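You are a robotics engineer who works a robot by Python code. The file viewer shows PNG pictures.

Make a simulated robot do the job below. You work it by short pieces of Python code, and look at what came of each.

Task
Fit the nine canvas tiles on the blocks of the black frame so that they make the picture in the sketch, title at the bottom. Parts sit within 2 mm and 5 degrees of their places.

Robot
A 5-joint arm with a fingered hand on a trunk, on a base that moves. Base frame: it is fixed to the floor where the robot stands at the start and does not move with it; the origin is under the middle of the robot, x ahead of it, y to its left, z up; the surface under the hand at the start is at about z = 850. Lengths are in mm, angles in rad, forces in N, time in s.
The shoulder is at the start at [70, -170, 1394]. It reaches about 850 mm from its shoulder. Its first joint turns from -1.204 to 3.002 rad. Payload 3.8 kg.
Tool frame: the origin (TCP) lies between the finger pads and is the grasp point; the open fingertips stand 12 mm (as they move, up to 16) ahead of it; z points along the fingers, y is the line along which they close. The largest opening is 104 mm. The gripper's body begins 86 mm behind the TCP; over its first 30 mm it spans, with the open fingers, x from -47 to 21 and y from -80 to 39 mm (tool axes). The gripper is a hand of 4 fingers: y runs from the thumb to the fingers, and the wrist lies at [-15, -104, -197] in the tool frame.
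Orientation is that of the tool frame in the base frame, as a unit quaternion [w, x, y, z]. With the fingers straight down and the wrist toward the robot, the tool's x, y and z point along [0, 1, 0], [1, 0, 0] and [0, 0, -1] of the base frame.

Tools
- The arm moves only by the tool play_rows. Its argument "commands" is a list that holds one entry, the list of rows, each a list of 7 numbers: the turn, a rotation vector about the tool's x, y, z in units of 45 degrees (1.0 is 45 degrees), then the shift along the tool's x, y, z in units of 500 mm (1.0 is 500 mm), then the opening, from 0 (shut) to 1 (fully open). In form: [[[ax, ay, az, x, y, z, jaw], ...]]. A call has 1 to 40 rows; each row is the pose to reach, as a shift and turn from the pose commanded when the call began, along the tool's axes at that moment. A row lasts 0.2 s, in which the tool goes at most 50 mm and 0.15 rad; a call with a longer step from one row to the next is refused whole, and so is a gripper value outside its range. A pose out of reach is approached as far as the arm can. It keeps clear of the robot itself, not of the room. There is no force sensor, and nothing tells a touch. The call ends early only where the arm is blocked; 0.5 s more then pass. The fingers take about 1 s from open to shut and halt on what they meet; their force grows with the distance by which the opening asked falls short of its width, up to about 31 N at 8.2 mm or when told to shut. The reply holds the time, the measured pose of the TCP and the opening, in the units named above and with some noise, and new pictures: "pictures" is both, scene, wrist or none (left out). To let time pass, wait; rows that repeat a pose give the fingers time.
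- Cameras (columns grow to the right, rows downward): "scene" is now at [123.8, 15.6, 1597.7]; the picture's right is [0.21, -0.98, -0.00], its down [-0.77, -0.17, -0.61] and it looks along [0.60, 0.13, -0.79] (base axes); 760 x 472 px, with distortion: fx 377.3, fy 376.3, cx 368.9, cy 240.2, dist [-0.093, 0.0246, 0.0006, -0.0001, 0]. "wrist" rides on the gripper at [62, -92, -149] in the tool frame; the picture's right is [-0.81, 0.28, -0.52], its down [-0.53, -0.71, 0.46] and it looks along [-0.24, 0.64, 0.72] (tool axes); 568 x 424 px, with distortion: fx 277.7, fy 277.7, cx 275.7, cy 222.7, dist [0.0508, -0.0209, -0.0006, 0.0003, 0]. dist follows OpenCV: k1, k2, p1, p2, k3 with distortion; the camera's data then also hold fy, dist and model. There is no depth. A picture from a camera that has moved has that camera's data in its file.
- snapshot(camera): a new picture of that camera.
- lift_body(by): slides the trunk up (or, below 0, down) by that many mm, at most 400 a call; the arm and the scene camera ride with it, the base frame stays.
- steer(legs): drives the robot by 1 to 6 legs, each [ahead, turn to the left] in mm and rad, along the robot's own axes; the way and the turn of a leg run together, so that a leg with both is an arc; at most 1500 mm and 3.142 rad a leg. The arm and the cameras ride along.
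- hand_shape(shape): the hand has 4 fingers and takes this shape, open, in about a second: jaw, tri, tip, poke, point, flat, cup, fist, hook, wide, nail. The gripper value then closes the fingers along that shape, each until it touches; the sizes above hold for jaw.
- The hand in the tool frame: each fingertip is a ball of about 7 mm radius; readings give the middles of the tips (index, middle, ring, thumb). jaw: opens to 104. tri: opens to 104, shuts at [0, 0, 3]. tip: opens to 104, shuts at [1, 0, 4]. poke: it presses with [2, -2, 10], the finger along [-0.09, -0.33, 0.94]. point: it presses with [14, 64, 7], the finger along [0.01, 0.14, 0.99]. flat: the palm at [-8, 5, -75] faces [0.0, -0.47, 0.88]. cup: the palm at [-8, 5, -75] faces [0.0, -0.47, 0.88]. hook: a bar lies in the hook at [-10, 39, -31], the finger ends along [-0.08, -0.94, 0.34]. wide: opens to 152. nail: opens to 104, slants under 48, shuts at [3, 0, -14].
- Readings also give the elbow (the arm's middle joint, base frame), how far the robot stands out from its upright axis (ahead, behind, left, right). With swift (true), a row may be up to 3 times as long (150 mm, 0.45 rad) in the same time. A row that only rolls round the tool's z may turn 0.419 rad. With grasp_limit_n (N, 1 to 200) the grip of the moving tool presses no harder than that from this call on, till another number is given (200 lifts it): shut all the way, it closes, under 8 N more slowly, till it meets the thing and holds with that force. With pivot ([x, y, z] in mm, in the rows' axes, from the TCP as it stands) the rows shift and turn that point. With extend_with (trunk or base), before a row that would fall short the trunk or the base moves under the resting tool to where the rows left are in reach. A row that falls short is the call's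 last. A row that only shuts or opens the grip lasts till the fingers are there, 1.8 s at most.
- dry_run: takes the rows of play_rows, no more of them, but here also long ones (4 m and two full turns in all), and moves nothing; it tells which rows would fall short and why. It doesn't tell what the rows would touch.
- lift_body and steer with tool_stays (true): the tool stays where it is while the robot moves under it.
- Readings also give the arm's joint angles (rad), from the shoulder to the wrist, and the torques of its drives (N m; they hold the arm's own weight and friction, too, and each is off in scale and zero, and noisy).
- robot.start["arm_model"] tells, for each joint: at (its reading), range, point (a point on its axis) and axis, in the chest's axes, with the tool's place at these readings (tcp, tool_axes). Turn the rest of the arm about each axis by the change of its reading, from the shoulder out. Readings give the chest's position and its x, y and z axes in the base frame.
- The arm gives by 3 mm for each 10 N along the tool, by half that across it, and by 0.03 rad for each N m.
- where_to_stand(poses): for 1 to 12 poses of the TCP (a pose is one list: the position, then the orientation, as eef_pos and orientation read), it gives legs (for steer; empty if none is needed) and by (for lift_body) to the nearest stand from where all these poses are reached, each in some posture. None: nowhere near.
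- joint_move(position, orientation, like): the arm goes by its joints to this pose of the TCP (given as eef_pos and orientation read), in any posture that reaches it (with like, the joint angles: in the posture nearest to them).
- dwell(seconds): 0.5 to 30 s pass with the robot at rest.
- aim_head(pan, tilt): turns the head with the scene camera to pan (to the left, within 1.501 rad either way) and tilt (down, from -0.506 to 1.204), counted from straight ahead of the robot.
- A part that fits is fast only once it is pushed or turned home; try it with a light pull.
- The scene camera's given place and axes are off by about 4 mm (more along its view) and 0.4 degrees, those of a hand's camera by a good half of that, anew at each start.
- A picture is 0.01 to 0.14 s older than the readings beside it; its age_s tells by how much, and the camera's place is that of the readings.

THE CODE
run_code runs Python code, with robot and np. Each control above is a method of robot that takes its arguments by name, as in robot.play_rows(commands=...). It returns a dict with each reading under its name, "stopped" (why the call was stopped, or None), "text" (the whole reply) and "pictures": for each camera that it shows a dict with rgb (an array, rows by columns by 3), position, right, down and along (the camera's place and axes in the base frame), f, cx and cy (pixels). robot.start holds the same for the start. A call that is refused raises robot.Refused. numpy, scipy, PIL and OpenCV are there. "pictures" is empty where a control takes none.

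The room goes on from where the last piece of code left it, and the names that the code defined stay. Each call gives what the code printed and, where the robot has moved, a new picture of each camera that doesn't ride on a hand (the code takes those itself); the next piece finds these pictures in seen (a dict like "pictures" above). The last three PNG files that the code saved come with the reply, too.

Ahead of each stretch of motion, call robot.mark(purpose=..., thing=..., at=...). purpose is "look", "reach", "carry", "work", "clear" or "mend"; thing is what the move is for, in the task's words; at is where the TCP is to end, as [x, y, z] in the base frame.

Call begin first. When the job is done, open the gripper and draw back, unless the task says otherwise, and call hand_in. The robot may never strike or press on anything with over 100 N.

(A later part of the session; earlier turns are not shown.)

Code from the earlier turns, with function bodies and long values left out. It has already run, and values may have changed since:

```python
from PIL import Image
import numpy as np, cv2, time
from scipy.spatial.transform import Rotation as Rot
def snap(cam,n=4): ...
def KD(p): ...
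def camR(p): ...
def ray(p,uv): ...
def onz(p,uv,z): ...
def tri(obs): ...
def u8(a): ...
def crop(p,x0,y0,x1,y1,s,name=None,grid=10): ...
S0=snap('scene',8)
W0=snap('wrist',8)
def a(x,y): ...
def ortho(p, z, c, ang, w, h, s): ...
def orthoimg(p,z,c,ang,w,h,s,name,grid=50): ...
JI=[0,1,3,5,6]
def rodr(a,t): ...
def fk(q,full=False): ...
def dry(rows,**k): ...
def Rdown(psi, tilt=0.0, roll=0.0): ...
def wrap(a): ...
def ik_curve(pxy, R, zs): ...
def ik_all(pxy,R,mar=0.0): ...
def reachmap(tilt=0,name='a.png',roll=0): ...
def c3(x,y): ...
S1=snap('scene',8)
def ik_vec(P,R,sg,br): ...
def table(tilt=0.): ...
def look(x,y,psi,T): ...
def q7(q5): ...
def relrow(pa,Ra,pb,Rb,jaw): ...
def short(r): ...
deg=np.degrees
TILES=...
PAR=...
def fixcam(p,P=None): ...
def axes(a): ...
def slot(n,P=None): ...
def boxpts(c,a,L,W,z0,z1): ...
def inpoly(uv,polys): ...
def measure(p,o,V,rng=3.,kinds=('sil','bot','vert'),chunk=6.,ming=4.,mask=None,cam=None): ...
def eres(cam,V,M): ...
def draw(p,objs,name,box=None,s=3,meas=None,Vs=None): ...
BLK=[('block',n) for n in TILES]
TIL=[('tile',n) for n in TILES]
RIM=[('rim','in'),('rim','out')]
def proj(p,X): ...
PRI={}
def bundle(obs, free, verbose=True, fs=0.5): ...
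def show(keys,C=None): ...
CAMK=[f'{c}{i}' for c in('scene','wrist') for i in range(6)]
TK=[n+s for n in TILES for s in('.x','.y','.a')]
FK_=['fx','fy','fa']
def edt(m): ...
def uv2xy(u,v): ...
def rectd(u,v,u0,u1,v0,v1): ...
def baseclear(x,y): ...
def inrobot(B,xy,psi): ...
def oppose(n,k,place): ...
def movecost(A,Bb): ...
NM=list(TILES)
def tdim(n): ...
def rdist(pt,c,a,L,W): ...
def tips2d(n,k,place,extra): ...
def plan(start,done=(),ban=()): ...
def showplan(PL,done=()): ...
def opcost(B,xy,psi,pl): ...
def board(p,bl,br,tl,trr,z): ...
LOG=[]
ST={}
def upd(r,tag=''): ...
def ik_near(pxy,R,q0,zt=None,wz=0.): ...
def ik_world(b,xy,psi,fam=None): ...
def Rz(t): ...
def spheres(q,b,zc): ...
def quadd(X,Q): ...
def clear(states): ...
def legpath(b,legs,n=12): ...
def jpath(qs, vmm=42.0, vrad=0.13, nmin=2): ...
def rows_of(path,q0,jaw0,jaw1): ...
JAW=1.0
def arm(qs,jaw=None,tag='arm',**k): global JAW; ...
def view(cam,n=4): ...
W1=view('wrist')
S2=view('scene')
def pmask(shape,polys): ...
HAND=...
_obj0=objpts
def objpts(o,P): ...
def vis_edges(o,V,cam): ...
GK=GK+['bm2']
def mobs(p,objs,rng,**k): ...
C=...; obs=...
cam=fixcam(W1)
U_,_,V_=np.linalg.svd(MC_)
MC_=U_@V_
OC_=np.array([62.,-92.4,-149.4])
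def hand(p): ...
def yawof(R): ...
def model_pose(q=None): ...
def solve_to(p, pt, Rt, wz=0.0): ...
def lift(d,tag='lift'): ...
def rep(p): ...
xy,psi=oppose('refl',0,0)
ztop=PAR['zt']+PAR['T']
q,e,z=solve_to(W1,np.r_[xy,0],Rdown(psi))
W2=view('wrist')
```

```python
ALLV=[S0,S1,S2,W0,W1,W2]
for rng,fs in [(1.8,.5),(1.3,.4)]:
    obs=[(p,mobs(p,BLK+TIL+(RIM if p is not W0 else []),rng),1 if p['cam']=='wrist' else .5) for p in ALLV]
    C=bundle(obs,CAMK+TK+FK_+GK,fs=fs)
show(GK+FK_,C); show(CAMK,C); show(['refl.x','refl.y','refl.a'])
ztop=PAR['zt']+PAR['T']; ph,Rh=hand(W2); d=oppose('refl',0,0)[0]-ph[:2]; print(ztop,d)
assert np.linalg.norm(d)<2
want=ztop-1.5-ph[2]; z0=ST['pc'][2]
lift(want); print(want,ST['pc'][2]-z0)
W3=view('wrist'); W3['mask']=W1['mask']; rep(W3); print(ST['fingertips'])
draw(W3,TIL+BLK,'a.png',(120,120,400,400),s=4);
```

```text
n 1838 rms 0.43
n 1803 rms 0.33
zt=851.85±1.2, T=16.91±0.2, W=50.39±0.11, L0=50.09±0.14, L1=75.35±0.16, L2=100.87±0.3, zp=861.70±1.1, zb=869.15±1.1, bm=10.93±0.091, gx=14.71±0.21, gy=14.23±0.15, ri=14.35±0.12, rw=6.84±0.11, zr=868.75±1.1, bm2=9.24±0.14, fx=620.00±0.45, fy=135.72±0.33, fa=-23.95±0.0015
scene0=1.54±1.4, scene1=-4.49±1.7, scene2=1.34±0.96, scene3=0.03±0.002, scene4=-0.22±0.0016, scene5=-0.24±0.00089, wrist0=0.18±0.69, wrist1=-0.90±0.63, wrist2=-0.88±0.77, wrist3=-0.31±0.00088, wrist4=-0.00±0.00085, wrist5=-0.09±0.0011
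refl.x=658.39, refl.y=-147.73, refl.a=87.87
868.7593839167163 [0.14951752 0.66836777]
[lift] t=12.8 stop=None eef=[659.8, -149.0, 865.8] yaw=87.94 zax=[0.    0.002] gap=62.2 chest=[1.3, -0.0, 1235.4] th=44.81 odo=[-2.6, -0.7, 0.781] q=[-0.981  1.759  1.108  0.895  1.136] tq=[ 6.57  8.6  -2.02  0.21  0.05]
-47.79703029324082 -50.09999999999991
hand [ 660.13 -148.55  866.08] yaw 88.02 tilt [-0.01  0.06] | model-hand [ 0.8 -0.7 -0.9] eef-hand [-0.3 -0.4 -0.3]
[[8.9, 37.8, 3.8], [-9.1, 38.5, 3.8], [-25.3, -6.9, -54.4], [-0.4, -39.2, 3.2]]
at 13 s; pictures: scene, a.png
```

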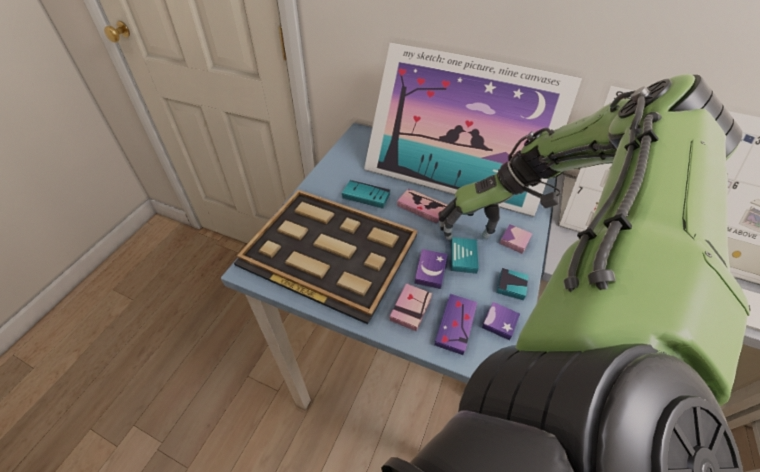

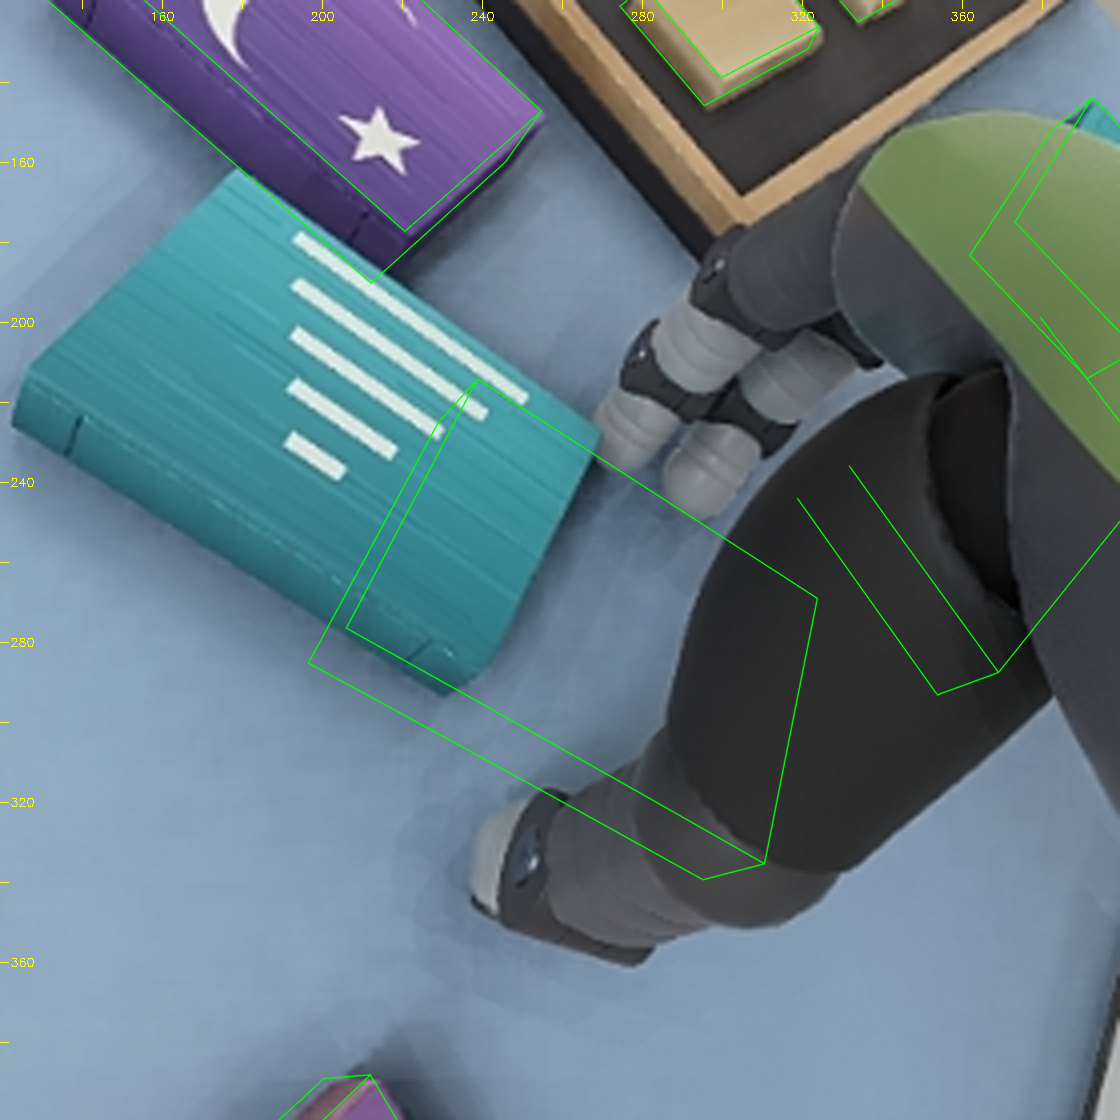

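```python
W4=view('wrist'); W4['mask']=W1['mask']; S3=view('scene',8); rep(W4)
print(np.abs(W4['rgb']-W3['rgb']).mean())
crop(S3,400,150,560,320,8,'a.png'); Image.fromarray(u8(cv2.resize(W4['rgb'],None,fx=2.5,fy=2.5,interpolation=cv2.INTER_CUBIC))).save('b.png')
cam=fixcam(W4)
c4=lambda x,y:(120+x/4-.5,120+y/4-.5)
P_=onz(cam,[c4(236,170),c4(604,438),c4(490,664),c4(26,372)],ztop); print(P_.round(1),[np.linalg.norm(P_[i]-P_[i-1]).round(1) for i in range(4)])
for t,l in LOG[-4:]: print(t,l)
```

```text
bow': [450.9, -258.5, 1404.7], 'trunk travel left (down, up)': [-846.0, 94.0], 'robot x, y, heading': [-2.6, -0.7, 0.781], 'stands out': [426.0, 272.0, 309.0, 704.0], 'chest position': [-1.0, 0.2, 1393.4], 'chest axes': [[0.7095, 0.7047, 0.0], [-0.7047, 0.7095, 0.0003], [0.0002, -0.0002, 1.0]], 'head pan, tilt': [-0.75, 0.85], 'arm_model': {'at': [-0.92502, 2.05425, 0.0, 1.88862, 0.0, -0.31782, 2.05425], 'range': [[-1.15192, 2.96706], [-0.40143, 2.56563], [0.0, 0.0], [0.03491, 2.51327], [0.0, 0.0], [-2.00713, 2.00713], [-3.00197, 3.00197]], 'point': [[69.9, -100.0, 0.1], [69.9, -169.2, 0.1], [107.7, -259.4, 28.6], [213.8, -469.8, 71.5], [271.2, -469.7, -4.8], [359.0, -416.4, -167.9], [392.1, -416.4, -211.8]], 'axis': [[0.0, -1.0, 0.0003], [-0.6019, 0.0002, 0.7986], [0.0, 0.0, 0.0], [0.7071, 0.465, 0.5328], [0.0, 0.0, 0.0], [0.7071, 0.465, 0.5328], [0.6019, -0.0002, -0.7986]], 'slides': [False, False, False, False, False, False, False], 'tcp': [463.5, -401.4, -365.1], 'tool_axes': [[0.0001, 1.0, -0.0002], [1.0, -0.0001, 0.0001], [0.0001, -0.0002, -1.0]]}, 'q': array([-0.983,  1.756,  0.   ,  1.129,  0.   ,  0.874,  1.133]), 'Rc': array([[ 7.09502717e-01, -7.04702669e-01,  2.05705790e-04],
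       [ 7.04702699e-01,  7.09502687e-01, -2.06425794e-04],
       [-4.80002727e-07,  2.91421087e-04,  9.99999958e-01]]), 'pc': array([-1.0000e+00,  2.0000e-01,  1.3934e+03]), 'b': array([-1.        ,  0.2       ,  0.78200403]), 'Re': array([[-9.99352211e-01,  3.59883038e-02,  3.59883038e-05],
       [ 3.59883038e-02,  9.99350211e-01,  1.99935021e-03],
       [ 3.59883038e-05,  1.99935021e-03, -9.99998001e-01]]), 'pe': array([ 656.5, -146. , 1018.8]), "joints allow a turn about the tool's z of": [0.0, 0.0]}
arm 2 {'stopped': None, 't': 9.8, 'eef_pos': [659.9, -149.8, 1022.2], 'orientation': [0.0, 0.018, 1.0, 0.001], 'finger_gap': 62.2, 'shape': 'tri', 'fingertips': [[8.9, 37.8, 3.8], [-9.1, 38.5, 3.8], [-25.3, -6.9, -54.4], [-0.4, -39.2, 3.2]], 'joint angles': [-0.981, 1.759, 0.0, 1.11, 0.0, 0.894, 1.134], 'joint torques': [6.66, 9.46, 0.18, -2.28, 0.07, 0.32, 0.05], 'elbow': [450.9, -258.5, 1404.7], 'trunk travel left (down, up)': [-846.0, 94.0], 'robot x, y, heading': [-2.6, -0.7, 0.781], 'stands out': [426.0, 272.0, 309.0, 708.0], 'chest position': [-0.9, 0.2, 1393.4], 'chest axes': [[0.7095, 0.7047, -0.0001], [-0.7047, 0.7095, 0.0003], [0.0003, -0.0002, 1.0]], 'head pan, tilt': [-0.75, 0.848], 'arm_model': {'at': [-0.92502, 2.05425, 0.0, 1.88862, 0.0, -0.31782, 2.05425], 'range': [[-1.15192, 2.96706], [-0.40143, 2.56563], [0.0, 0.0], [0.03491, 2.51327], [0.0, 0.0], [-2.00713, 2.00713], [-3.00197, 3.00197]], 'point': [[69.9, -100.0, 0.1], [69.9, -169.2, 0.1], [107.7, -259.4, 28.6], [213.8, -469.8, 71.5], [271.2, -469.7, -4.8], [359.0, -416.4, -167.9], [392.1, -416.4, -211.8]], 'axis': [[0.0, -1.0, 0.0003], [-0.6019, 0.0002, 0.7986], [0.0, 0.0, 0.0], [0.7071, 0.465, 0.5328], [0.0, 0.0, 0.0], [0.7071, 0.465, 0.5328], [0.6019, -0.0002, -0.7986]], 'slides': [False, False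, False, False, False, False, False], 'tcp': [463.5, -401.4, -365.1], 'tool_axes': [[0.0001, 1.0, -0.0002], [1.0, -0.0001, 0.0001], [0.0001, -0.0002, -1.0]]}, 'q': array([-0.981,  1.756,  0.   ,  1.129,  0.   ,  0.874,  1.133]), 'Rc': array([[ 7.09502717e-01, -7.04702669e-01,  2.05705790e-04],
       [ 7.04702699e-01,  7.09502687e-01, -2.06425794e-04],
       [-4.80002727e-07,  2.91421087e-04,  9.99999958e-01]]), 'pc': array([-1.0000e+00,  2.0000e-01,  1.3934e+03]), 'b': array([-1.        ,  0.2       ,  0.78200403]), 'Re': array([[-9.99352211e-01,  3.59883038e-02,  3.59883038e-05],
       [ 3.59883038e-02,  9.99350211e-01,  1.99935021e-03],
       [ 3.59883038e-05,  1.99935021e-03, -9.99998001e-01]]), 'pe': array([ 656.5, -145.8, 1018.9]), "joints allow a turn about the tool's z of": [0.0, 0.0]}
lift {'stopped': None, 't': 11.6, 'eef_pos': [658.7, -148.8, 914.8], 'orientation': [0.0, 0.018, 1.0, 0.001], 'finger_gap': 62.2, 'shape': 'tri', 'fingertips': [[8.9, 37.8, 3.8], [-9.1, 38.5, 3.8], [-25.3, -6.9, -54.4], [-0.4, -39.2, 3.2]], 'joint angles': [-0.981, 1.759, 0.0, 1.11, 0.0, 0.894, 1.134], 'joint torques': [5.99, 9.07, -0.08, -2.21, 0.11, 0.14, 0.02], 'elbow': [454.0, -256.2, 1293.6], 'trunk travel left (down, up)': [-737.0, 203.0], 'robot x, y, heading': [-2.6, -0.7, 0.781], 'stands out': [426.0, 272.0, 309.0, 707.0], 'chest position': [-0.1, -0.0, 1285.5], 'chest axes': [[0.7095, 0.7047, 0.0001], [-0.7047, 0.7095, 0.0], [-0.0001, -0.0001, 1.0]], 'head pan, tilt': [-0.75, 0.848], 'arm_model': {'at': [-0.92502, 2.05425, 0.0, 1.88862, 0.0, -0.31782, 2.05425], 'range': [[-1.15192, 2.96706], [-0.40143, 2.56563], [0.0, 0.0], [0.03491, 2.51327], [0.0, 0.0], [-2.00713, 2.00713], [-3.00197, 3.00197]], 'point': [[69.9, -100.0, 0.1], [69.9, -169.2, 0.1], [107.7, -259.4, 28.6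], [213.8, -469.8, 71.5], [271.2, -469.7, -4.8], [359.0, -416.4, -167.9], [392.1, -416.4, -211.8]], 'axis': [[0.0, -1.0, 0.0003], [-0.6019, 0.0002, 0.7986], [0.0, 0.0, 0.0], [0.7071, 0.465, 0.5328], [0.0, 0.0, 0.0], [0.7071, 0.465, 0.5328], [0.6019, -0.0002, -0.7986]], 'slides': [False, False, False, False, False, False, False], 'tcp': [463.5, -401.4, -365.1], 'tool_axes': [[0.0001, 1.0, -0.0002], [1.0, -0.0001, 0.0001], [0.0001, -0.0002, -1.0]]}, 'q': array([-0.981,  1.759,  0.   ,  1.11 ,  0.   ,  0.894,  1.134]), 'Rc': array([[ 7.09502707e-01, -7.04702649e-01,  2.91181081e-04],
       [ 7.04702704e-01,  7.09502692e-01, -1.71190591e-04],
       [-8.59552980e-05,  3.26656283e-04,  9.99999943e-01]]), 'pc': array([-9.0000e-01,  2.0000e-01,  1.3934e+03]), 'b': array([-0.9       ,  0.2       ,  0.78200404]), 'Re': array([[-9.99352211e-01,  3.59883038e-02,  3.59883038e-05],
       [ 3.59883038e-02,  9.99350211e-01,  1.99935021e-03],
       [ 3.59883038e-05,  1.99935021e-03, -9.99998001e-01]]), 'pe': array([ 659.9, -149.8, 1022.2]), "joints allow a turn about the tool's z of": [0.0, 0.0]}
lift {'stopped': None, 't': 12.8, 'eef_pos': [659.8, -149.0, 865.8], 'orientation': [0.0, 0.018, 1.0, 0.001], 'finger_gap': 62.2, 'shape': 'tri', 'fingertips': [[8.9, 37.8, 3.8], [-9.1, 38.5, 3.8], [-25.3, -6.9, -54.4], [-0.4, -39.2, 3.2]], 'joint angles': [-0.981, 1.759, 0.0, 1.108, 0.0, 0.895, 1.136], 'joint torques': [6.57, 8.6, 0.23, -2.02, 0.09, 0.21, 0.05], 'elbow': [449.9, -257.5, 1248.0], 'trunk travel left (down, up)': [-689.0, 251.0], 'robot x, y, heading': [-2.6, -0.7, 0.781], 'stands out': [426.0, 272.0, 309.0, 708.0], 'chest position': [1.3, -0.0, 1235.4], 'chest axes': [[0.7095, 0.7047, 0.0], [-0.7047, 0.7095, 0.0002], [0.0001, -0.0002, 1.0]], 'head pan, tilt': [-0.75, 0.848],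 'arm_model': {'at': [-0.92502, 2.05425, 0.0, 1.88862, 0.0, -0.31782, 2.05425], 'range': [[-1.15192, 2.96706], [-0.40143, 2.56563], [0.0, 0.0], [0.03491, 2.51327], [0.0, 0.0], [-2.00713, 2.00713], [-3.00197, 3.00197]], 'point': [[69.9, -100.0, 0.1], [69.9, -169.2, 0.1], [107.7, -259.4, 28.6], [213.8, -469.8, 71.5], [271.2, -469.7, -4.8], [359.0, -416.4, -167.9], [392.1, -416.4, -211.8]], 'axis': [[0.0, -1.0, 0.0003], [-0.6019, 0.0002, 0.7986], [0.0, 0.0, 0.0], [0.7071, 0.465, 0.5328], [0.0, 0.0, 0.0], [0.7071, 0.465, 0.5328], [0.6019, -0.0002, -0.7986]], 'slides': [False, False, False, False, False, False, False], 'tcp': [463.5, -401.4, -365.1], 'tool_axes': [[0.0001, 1.0, -0.0002], [1.0, -0.0001, 0.0001], [0.0001, -0.0002, -1.0]]}, 'q': array([-0.981,  1.759,  0.   ,  1.11 ,  0.   ,  0.894,  1.134]), 'Rc': array([[ 7.09502712e-01, -7.04702699e-01, -8.54752989e-05],
       [ 7.04702694e-01,  7.09502717e-01, -8.52352976e-05],
       [ 1.20710501e-04,  2.40001378e-07,  9.99999993e-01]]), 'pc': array([-1.0000e-01, -0.0000e+00,  1.2855e+03]), 'b': array([-0.1       , -0.        ,  0.78200403]), 'Re': array([[-9.99352211e-01,  3.59883038e-02,  3.59883038e-05],
       [ 3.59883038e-02,  9.99350211e-01,  1.99935021e-03],
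       [ 3.59883038e-05,  1.99935021e-03, -9.99998001e-01]]), 'pe': array([ 658.7, -148.8,  914.8]), "joints allow a turn about the tool's z of": [0.0, 0.0]}
at 13 s; pictures: a.png, b.png
```

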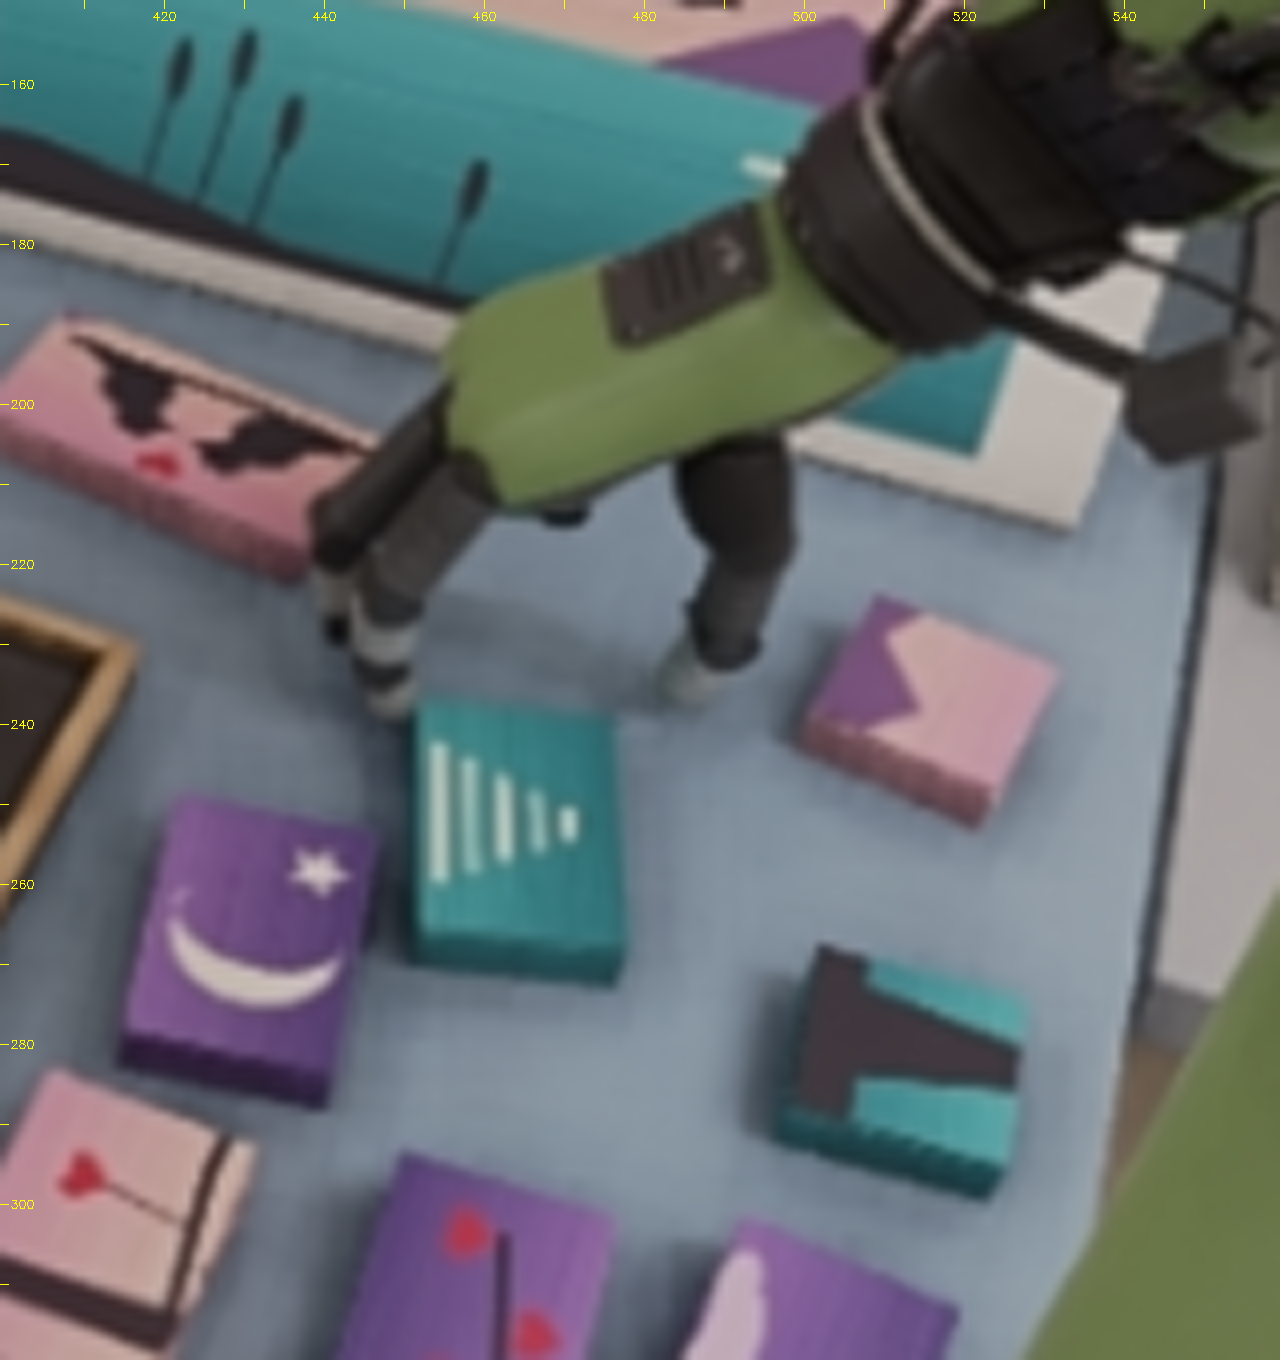

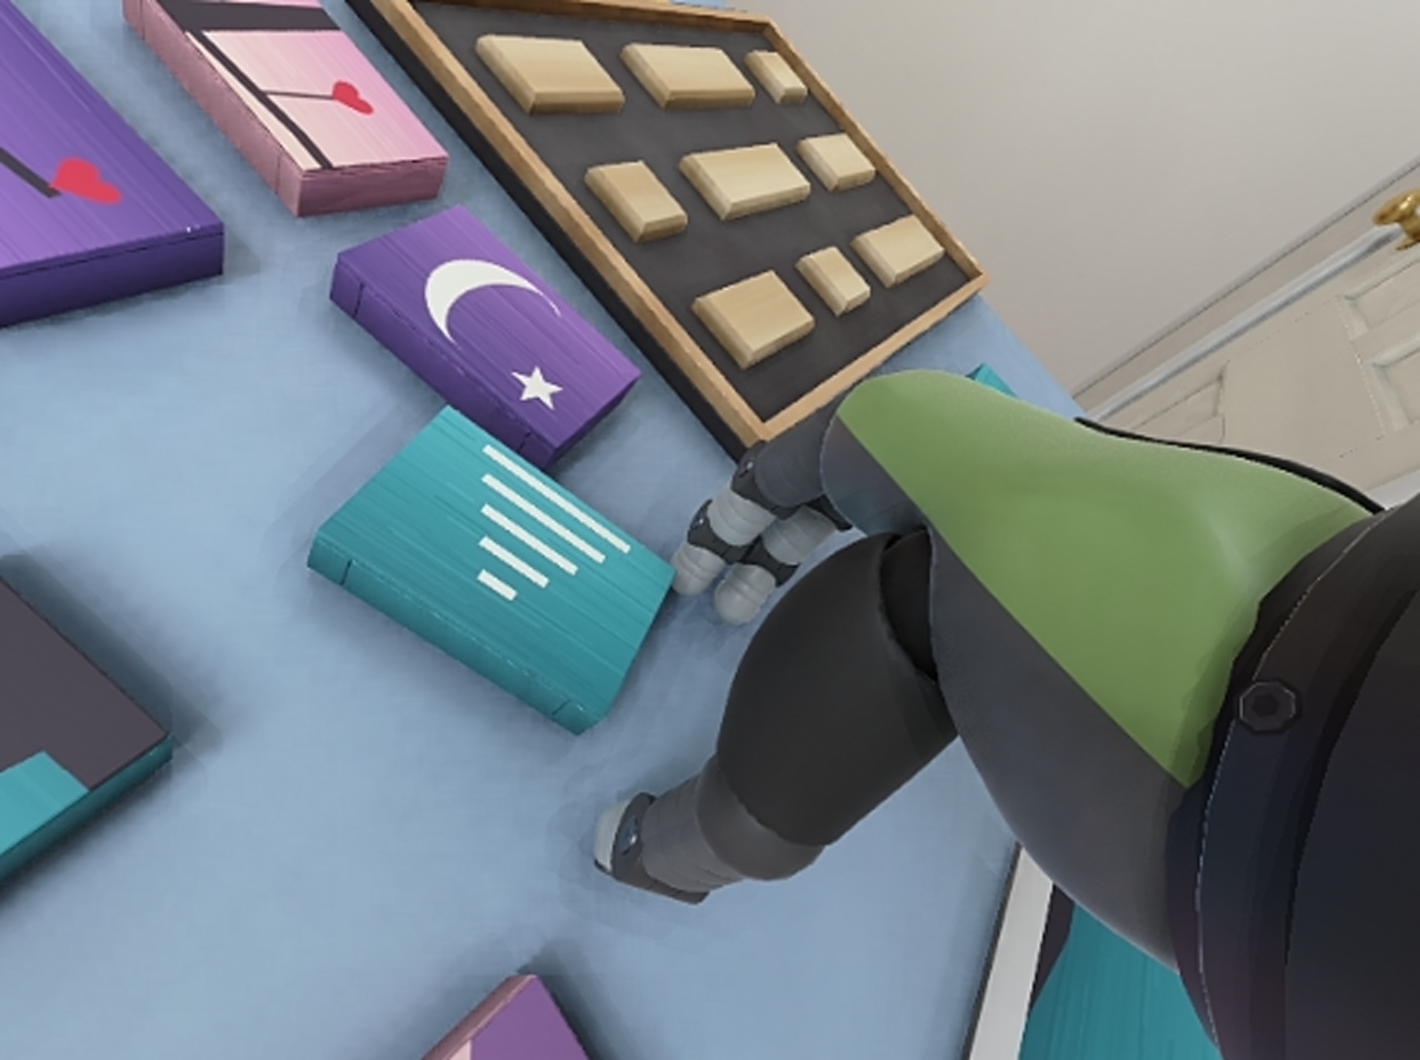

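```python
def upd(r,tag=''):
    ST.update({k:v for k,v in r.items() if k not in('pictures','text','arm_model')})
    ST['q']=np.array(r['joint angles']); ST['Rc']=np.array(r['chest axes']).T; U_,_,V_=np.linalg.svd(ST['Rc']); ST['Rc']=U_@V_; ST['pc']=np.array(r['chest position'])
    ST['b']=np.array([ST['pc'][0],ST['pc'][1],np.arctan2(ST['Rc'][1,0],ST['Rc'][0,0])])
    o=r['orientation']; ST['Re']=Rot.from_quat([o[1],o[2],o[3],o[0]]).as_matrix(); ST['pe']=np.array(r['eef_pos']); LOG.append((tag,dict(ST)))
    print(f"[{tag}] t={r['t']} stop={r['stopped']} eef={r['eef_pos']} yaw={deg(np.arctan2(ST['Re'][1,1],ST['Re'][0,1])):.1f} gap={r['finger_gap']} chest={r['chest position']} th={deg(ST['b'][2]):.1f} tq={np.array(r['joint torques'])[JI]}")
    return r
ST.pop('arm_model',None)
print(P_.round(1),[np.linalg.norm(P_[i]-P_[i-1]).round(1) for i in range(4)], np.abs(W4['rgb']-W3['rgb']).mean())
OLD=dict(PAR)
c=P_.mean(0); e=(P_[0]-P_[3]+P_[1]-P_[2]); PAR.update({'refl.x':c[0],'refl.y':c[1],'refl.a':np.arctan2(e[1],e[0])})
def vfree(p,sp=1.0,sr=0.002):
    ks=[f"v{p['vid']}.{i}" for i in range(6)]
    for i,k in enumerate(ks): PAR.setdefault(k,0.); PRI[k]=(0,sp if i<3 else sr)
    return ks
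ks=vfree(W4)
for rng in (3,2,1.3):
    obs=[(W4,mobs(W4,BLK+RIM+TIL,rng,tight=False),1)]; C=bundle(obs,ks+['refl.x','refl.y','refl.a','moon.x','moon.y','moon.a'],fs=.5)
show(ks+['refl.x','refl.y','refl.a','moon.x','moon.y','moon.a'],C); print([round(OLD[k],2) for k in['refl.x','refl.y','moon.x','moon.y']],deg(OLD['refl.a']),deg(OLD['moon.a']))
draw(W4,TIL+BLK,'a.png',s=2.5); draw(S3,TIL+BLK,'b.png',(230,160,560,380),s=4);
```

```text
[[ 571.4 -109.8  868.8]
 [ 646.8 -117.7  868.8]
 [ 641.5 -166.3  868.8]
 [ 566.5 -159.8  868.8]] [np.float64(50.2), np.float64(75.8), np.float64(48.8), np.float64(75.2)] 2.6707478
n 561 rms 0.65
n 576 rms 0.46
n 573 rms 0.42
v4.0=-1.15±0.12, v4.1=-0.25±0.059, v4.2=-0.01±0.11, v4.3=0.07±0.00031, v4.4=0.05±0.00054, v4.5=0.04±0.00028, refl.x=604.88±0.083, refl.y=-138.06±0.079, refl.a=84.27±0.0028, moon.x=568.17±0.11, moon.y=-68.17±0.12, moon.a=-103.00±0.0049
[np.float64(658.39), np.float64(-147.73), np.float64(568.05), np.float64(-68.19)] 87.86880457050843 -102.98127034407233
at 13 s; pictures: a.png, b.png
```

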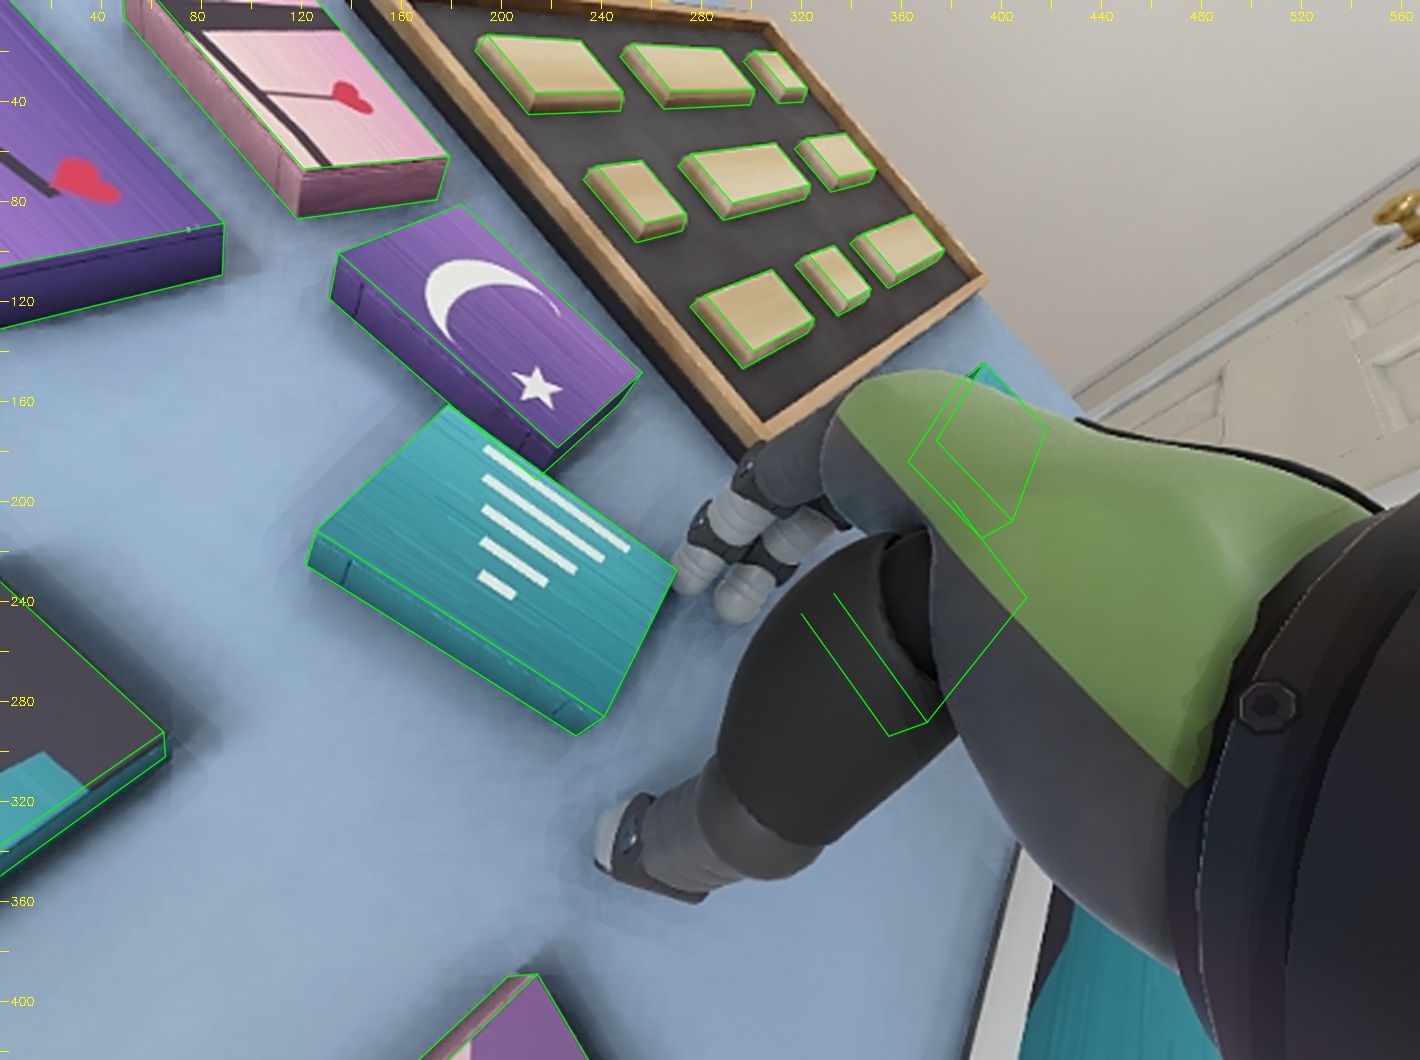

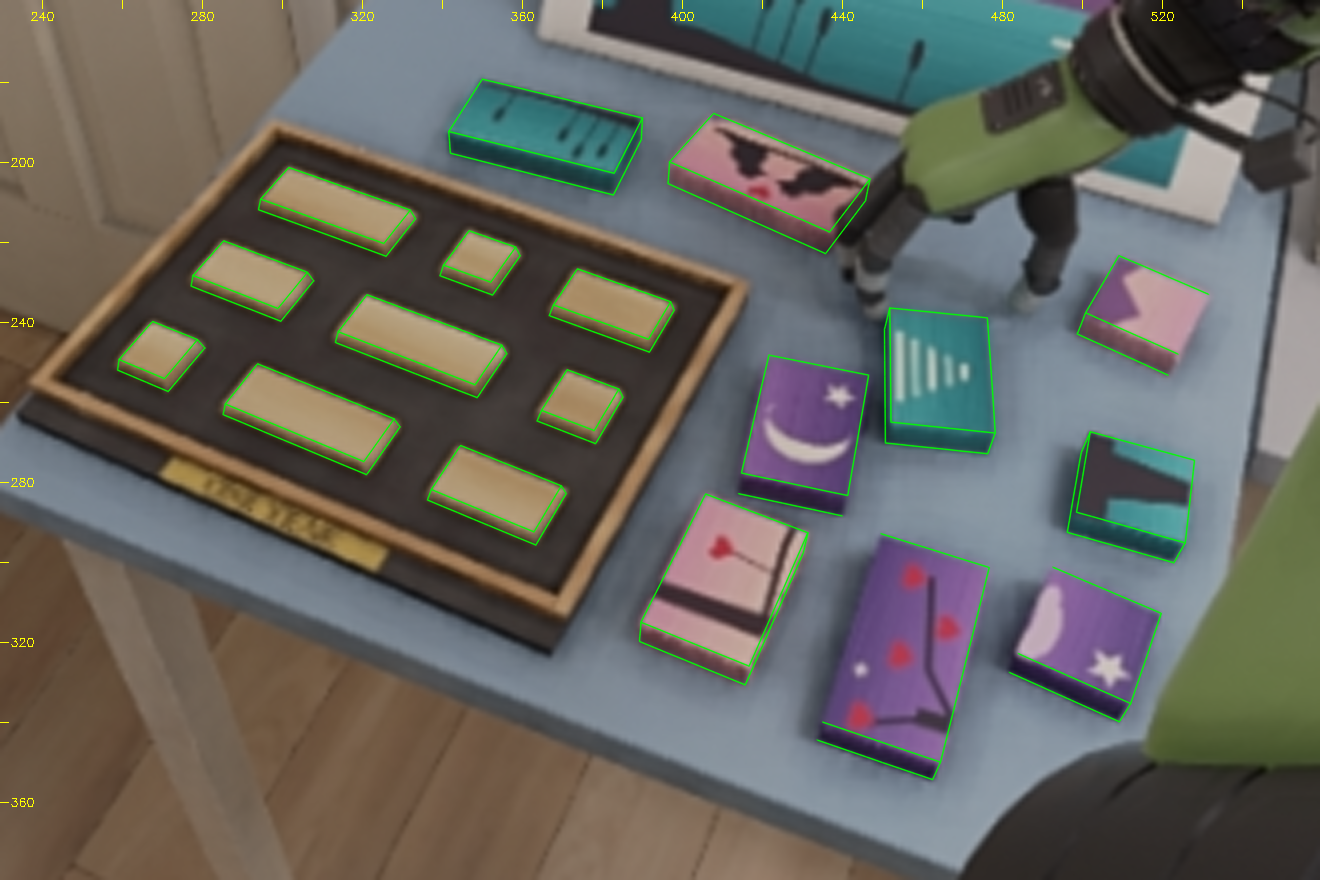

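```python
def hand(p):
    R=camR(p).T@MC_; pos=p['position']-R@OC_
    if f"v{p.get('vid')}.0" in PAR:
        e=np.array([PAR[f"v{p['vid']}.{i}"] for i in range(6)]); R=Rot.from_rotvec(e[3:]).as_matrix()@R; pos=p['position']+e[:3]-R@OC_
    return pos,R
REST=set(NM); SET=[]
def graspose(n,k,ox=0.,oy=0.):
    # tile centre at (ox,oy) in the tool frame
    c,psi=oppose(n,k,0); R=Rdown(psi); return np.r_[c,0]-R@np.array([ox,oy,0]),R
def tipclear(n,pt,R,gap):
    h=gap/2+7.5; T=[pt+R@np.array(v) for v in([9,h,0],[-9,h,0],[0,-h,0])]
    return {m:round(d,1) for m in REST if m!=n for d in [min(rdist(t,(PAR[m+'.x'],PAR[m+'.y']),PAR[m+'.a'],*tdim(m)) for t in T)-7.5] if d<15}, round(min(rdist(t,(PAR['fx'],PAR['fy']),PAR['fa'],300,223) for t in T)-7.5,1)
pt,Rt=graspose('refl',0,17,0.5); print(tipclear('refl',pt,Rt,62))
q,e,z=solve_to(W4,pt,Rt); print(e,z,q[JI])
robot.mark(purpose='mend',thing='canvas tile with the reflection',at=[float(pt[0]),float(pt[1]),867.])
up=max(ztop+30-z,30); lift(up); arm([q])
W5=view('wrist'); W5['mask']=W1['mask']
def locate(p,objs,extra=(),rngs=(3,2,1.3),verbose=True):
    ks=vfree(p)
    for rng in rngs:
        obs=[(p,mobs(p,objs,rng,tight=rng<2),1)]; C=bundle(obs,ks+list(extra),verbose=verbose and rng==rngs[-1],fs=max(.5,rng/4))
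    if verbose: show(ks+list(extra))
    p['obs']=obs[0][1]
locate(W5,BLK+RIM+TIL,['refl.x','refl.y','refl.a']); rep(W5)
pt,Rt=graspose('refl',0,17,0.5); print('to go',Rt.T@(pt-hand(W5)[0]),deg(yawof(Rt)-yawof(hand(W5)[1])))
draw(W5,TIL+BLK,'a.png',(100,100,400,400),s=4);
```

```text
({'moon': 9.4}, 54.6)
1.5061232261359692e-09 820.9412910107121 [-0.99713355  1.68363569  1.27716939  0.68569229  1.11261663]
[lift] t=14.3 stop=None eef=[660.2, -150.7, 944.8] yaw=87.9 gap=62.2 chest=[-0.4, -1.0, 1313.9] th=44.8 tq=[ 6.96  9.52 -2.66  0.34  0.1 ]
[arm 3] t=15.4 stop=None eef=[623.0, -141.5, 898.5] yaw=84.4 gap=62.2 chest=[0.8, 0.6, 1312.2] th=44.8 tq=[ 5.64  9.27 -1.94  0.37  0.1 ]
n 545 rms 0.46
v6.0=-1.31, v6.1=-0.40, v6.2=-0.34, v6.3=-0.00, v6.4=0.01, v6.5=-0.09, refl.x=604.82, refl.y=-138.05, refl.a=84.29
hand [ 621.93 -141.15  898.24] yaw 84.23 tilt [-0.05  0.1 ] | model-hand [ 1.4  0.3 -0.6] eef-hand [ 1.1 -0.3  0.3]
to go [3.41133078e-01 8.79573750e-01 8.98244336e+02] 0.05891590091454908
at 15 s; pictures: scene, a.png
```

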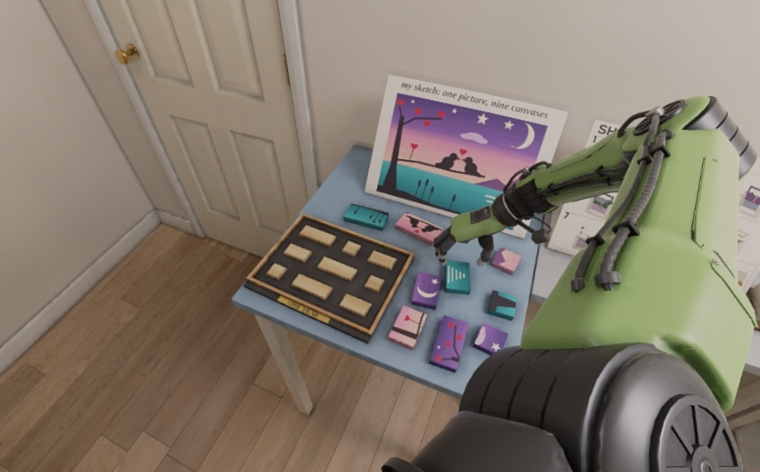

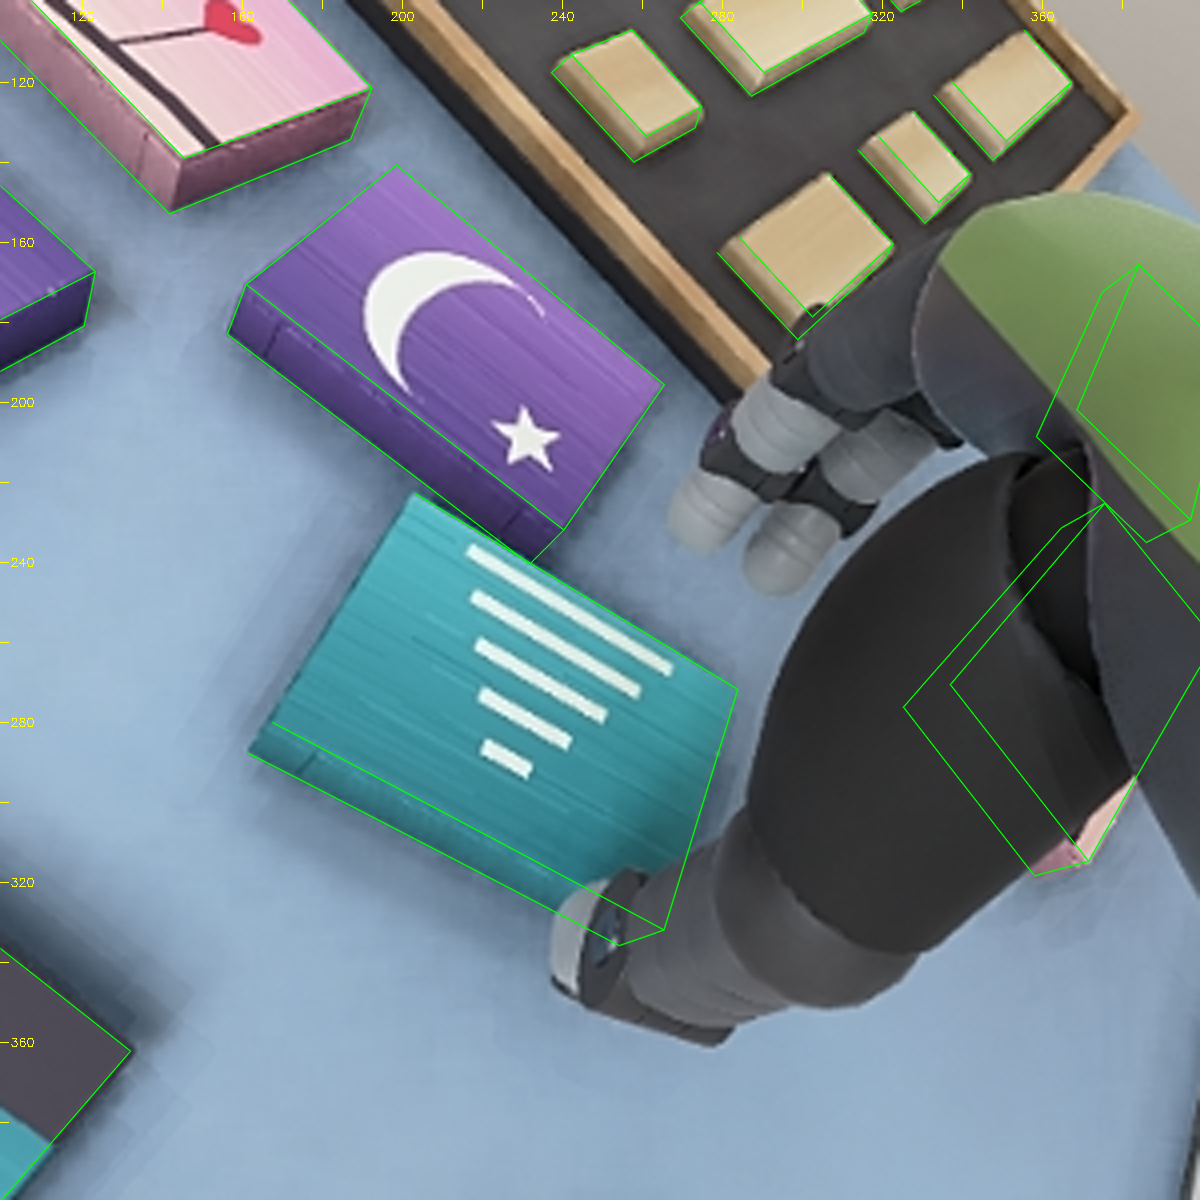

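```python
def grip(gap,tag='grip',n=1,**k):
    global JAW
    j=float(np.clip(gap/JMAX,0,1)); r=robot.play_rows(commands=[[[0,0,0,0,0,0,j]]*n],pictures='none',**k); JAW=j; upd(r,tag); print('   tips',r['fingertips']); return r
JMAX=103.
want=ztop-1.5-hand(W5)[0][2]; lift(want)
W6=view('wrist'); W6['mask']=W1['mask']; old=np.array([PAR['refl.x'],PAR['refl.y']])
locate(W6,BLK+RIM+TIL,['refl.x','refl.y','refl.a']); rep(W6)
M=dict(W6['obs'])[('tile','refl')]; e=eres(fixcam(W6),objpts(('tile','refl'),PAR),M); print(len(M),np.median(np.abs(e)),old-[PAR['refl.x'],PAR['refl.y']])
draw(W6,TIL+BLK,'a.png',(100,100,400,400),s=4,meas=[M]);
if len(M)>25 and np.median(np.abs(e))<.4:
    grip(44)
    W7=view('wrist'); W7['mask']=W1['mask']; draw(W7,TIL+BLK,'b.png',(100,100,400,400),s=4)
```

```text
[lift] t=16.4 stop=None eef=[623.6, -140.6, 868.3] yaw=84.4 gap=62.2 chest=[0.4, -0.3, 1283.2] th=44.8 tq=[ 5.    8.65 -1.3   0.2   0.  ]
n 551 rms 0.49
v7.0=-0.48, v7.1=-0.68, v7.2=0.45, v7.3=0.08, v7.4=-0.02, v7.5=-0.08, refl.x=621.20, refl.y=-139.78, refl.a=84.17
hand [ 621.51 -140.46  868.61] yaw 84.28 tilt [-0.04  0.14] | model-hand [ 1.1 -0.8  0.2] eef-hand [ 2.1 -0.1 -0.3]
11 0.07049827890240781 [-16.38122477   1.72497206]
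at 16 s; pictures: scene, a.png
```

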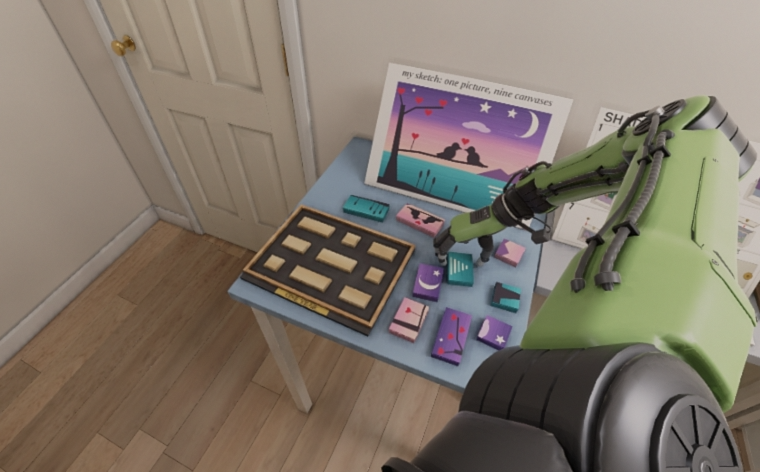

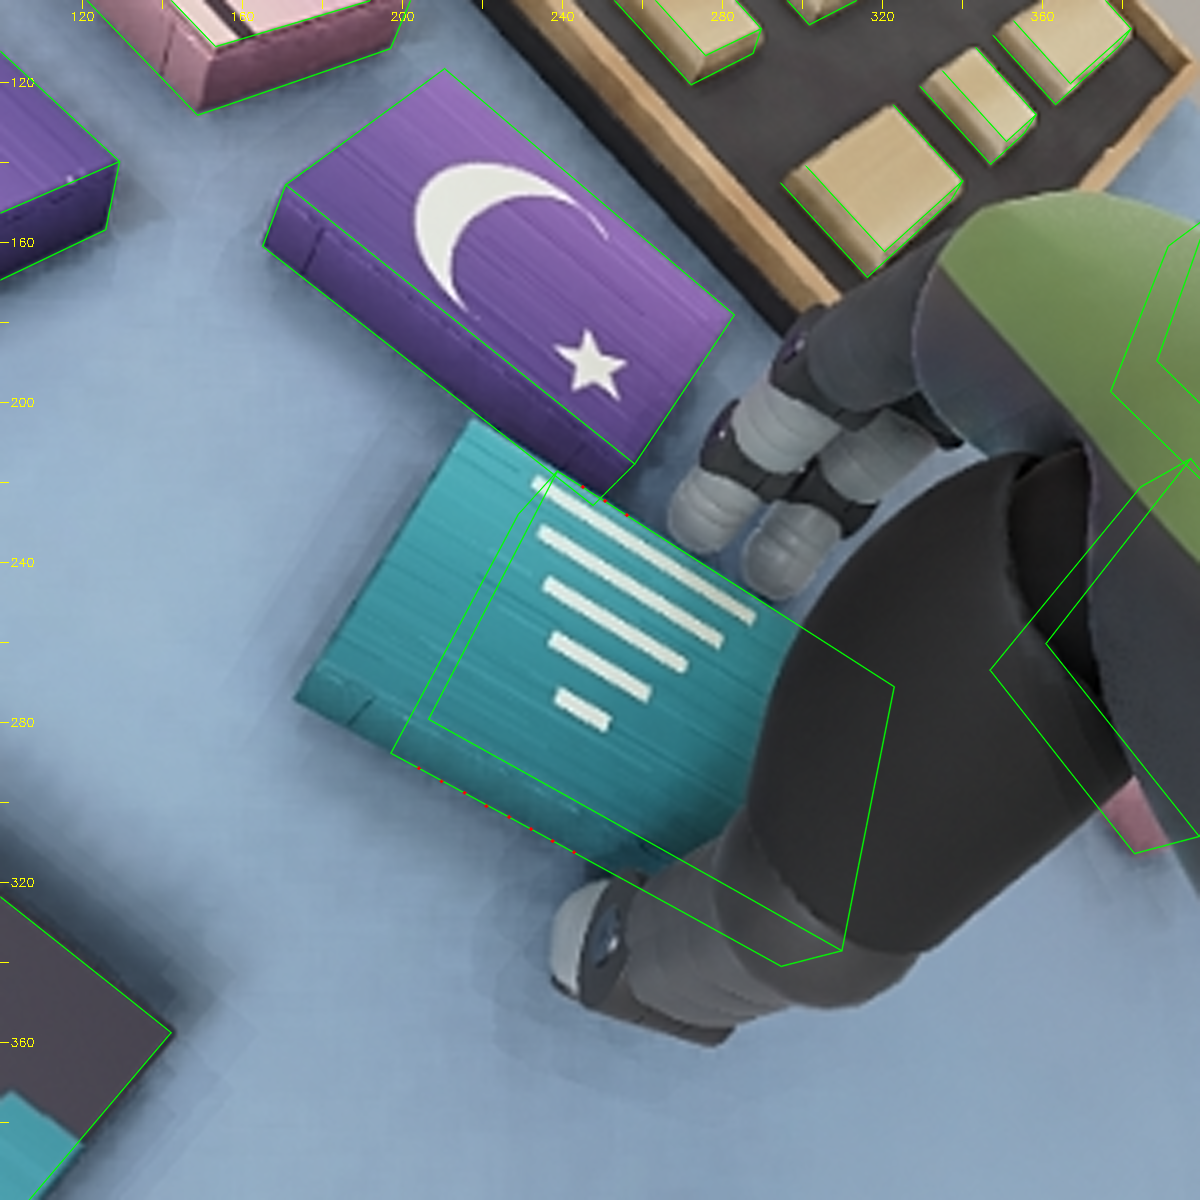

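```python
def vis_edges(o,V,cam):
    E=[]; c=V.mean(0); vis=[]
    for i in range(4):
        j=(i+1)%4; m=(V[i]+V[j]+V[i+4]+V[j+4])/4; nrm=np.cross(V[j]-V[i],V[i]-V[i+4]); nrm/=np.linalg.norm(nrm)*np.sign(nrm@(m-c)); d=cam-m; s=nrm@d/np.linalg.norm(d)
        if o==('rim','in'): s=-s
        vis.append(s)
    for i in range(4):
        j=(i+1)%4
        if vis[i]<0: E.append((i,j,'sil'))
        elif vis[i]>0.12: E.append((i,j,'crease')); E.append((i+4,j+4,'bot'))
        elif o[0] not in('rim','block'): E.append((i+4,j+4,'bot'))
    if o[0]!='rim':
      for i in range(4):
        if vis[i]*vis[i-1]<0 and min(abs(vis[i]),abs(vis[i-1]))>.05: E.append((i,i+4,'vert'))
    return E
PAR.update({'refl.x':old[0],'refl.y':old[1]})
locate(W6,BLK+RIM+TIL,['refl.x','refl.y','refl.a']); M=dict(W6['obs'])[('tile','refl')]; print(len(M))
assert np.linalg.norm(old-[PAR['refl.x'],PAR['refl.y']])<2
grip(44)
W7=view('wrist'); W7['mask']=W1['mask']; draw(W7,TIL+BLK,'b.png',(130,150,370,380),s=5); S4=view('scene'); crop(S4,400,210,520,300,10,'a.png');
```

```text
n 569 rms 0.49
v7.0=-0.49, v7.1=-0.69, v7.2=0.43, v7.3=0.09, v7.4=-0.02, v7.5=-0.09, refl.x=604.29, refl.y=-138.02, refl.a=84.30
29
[grip] t=17.7 stop=None eef=[624.0, -141.0, 867.9] yaw=84.4 gap=44.9 chest=[0.8, -0.5, 1283.2] th=44.8 tq=[ 5.51  8.86 -1.56  0.28  0.04]
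   tips [[9.4, 30.2, 4.0], [-7.5, 30.6, 3.0], [-24.9, -6.7, -58.8], [0.0, -31.5, 3.3]]
at 18 s; pictures: scene, b.png, a.png
```

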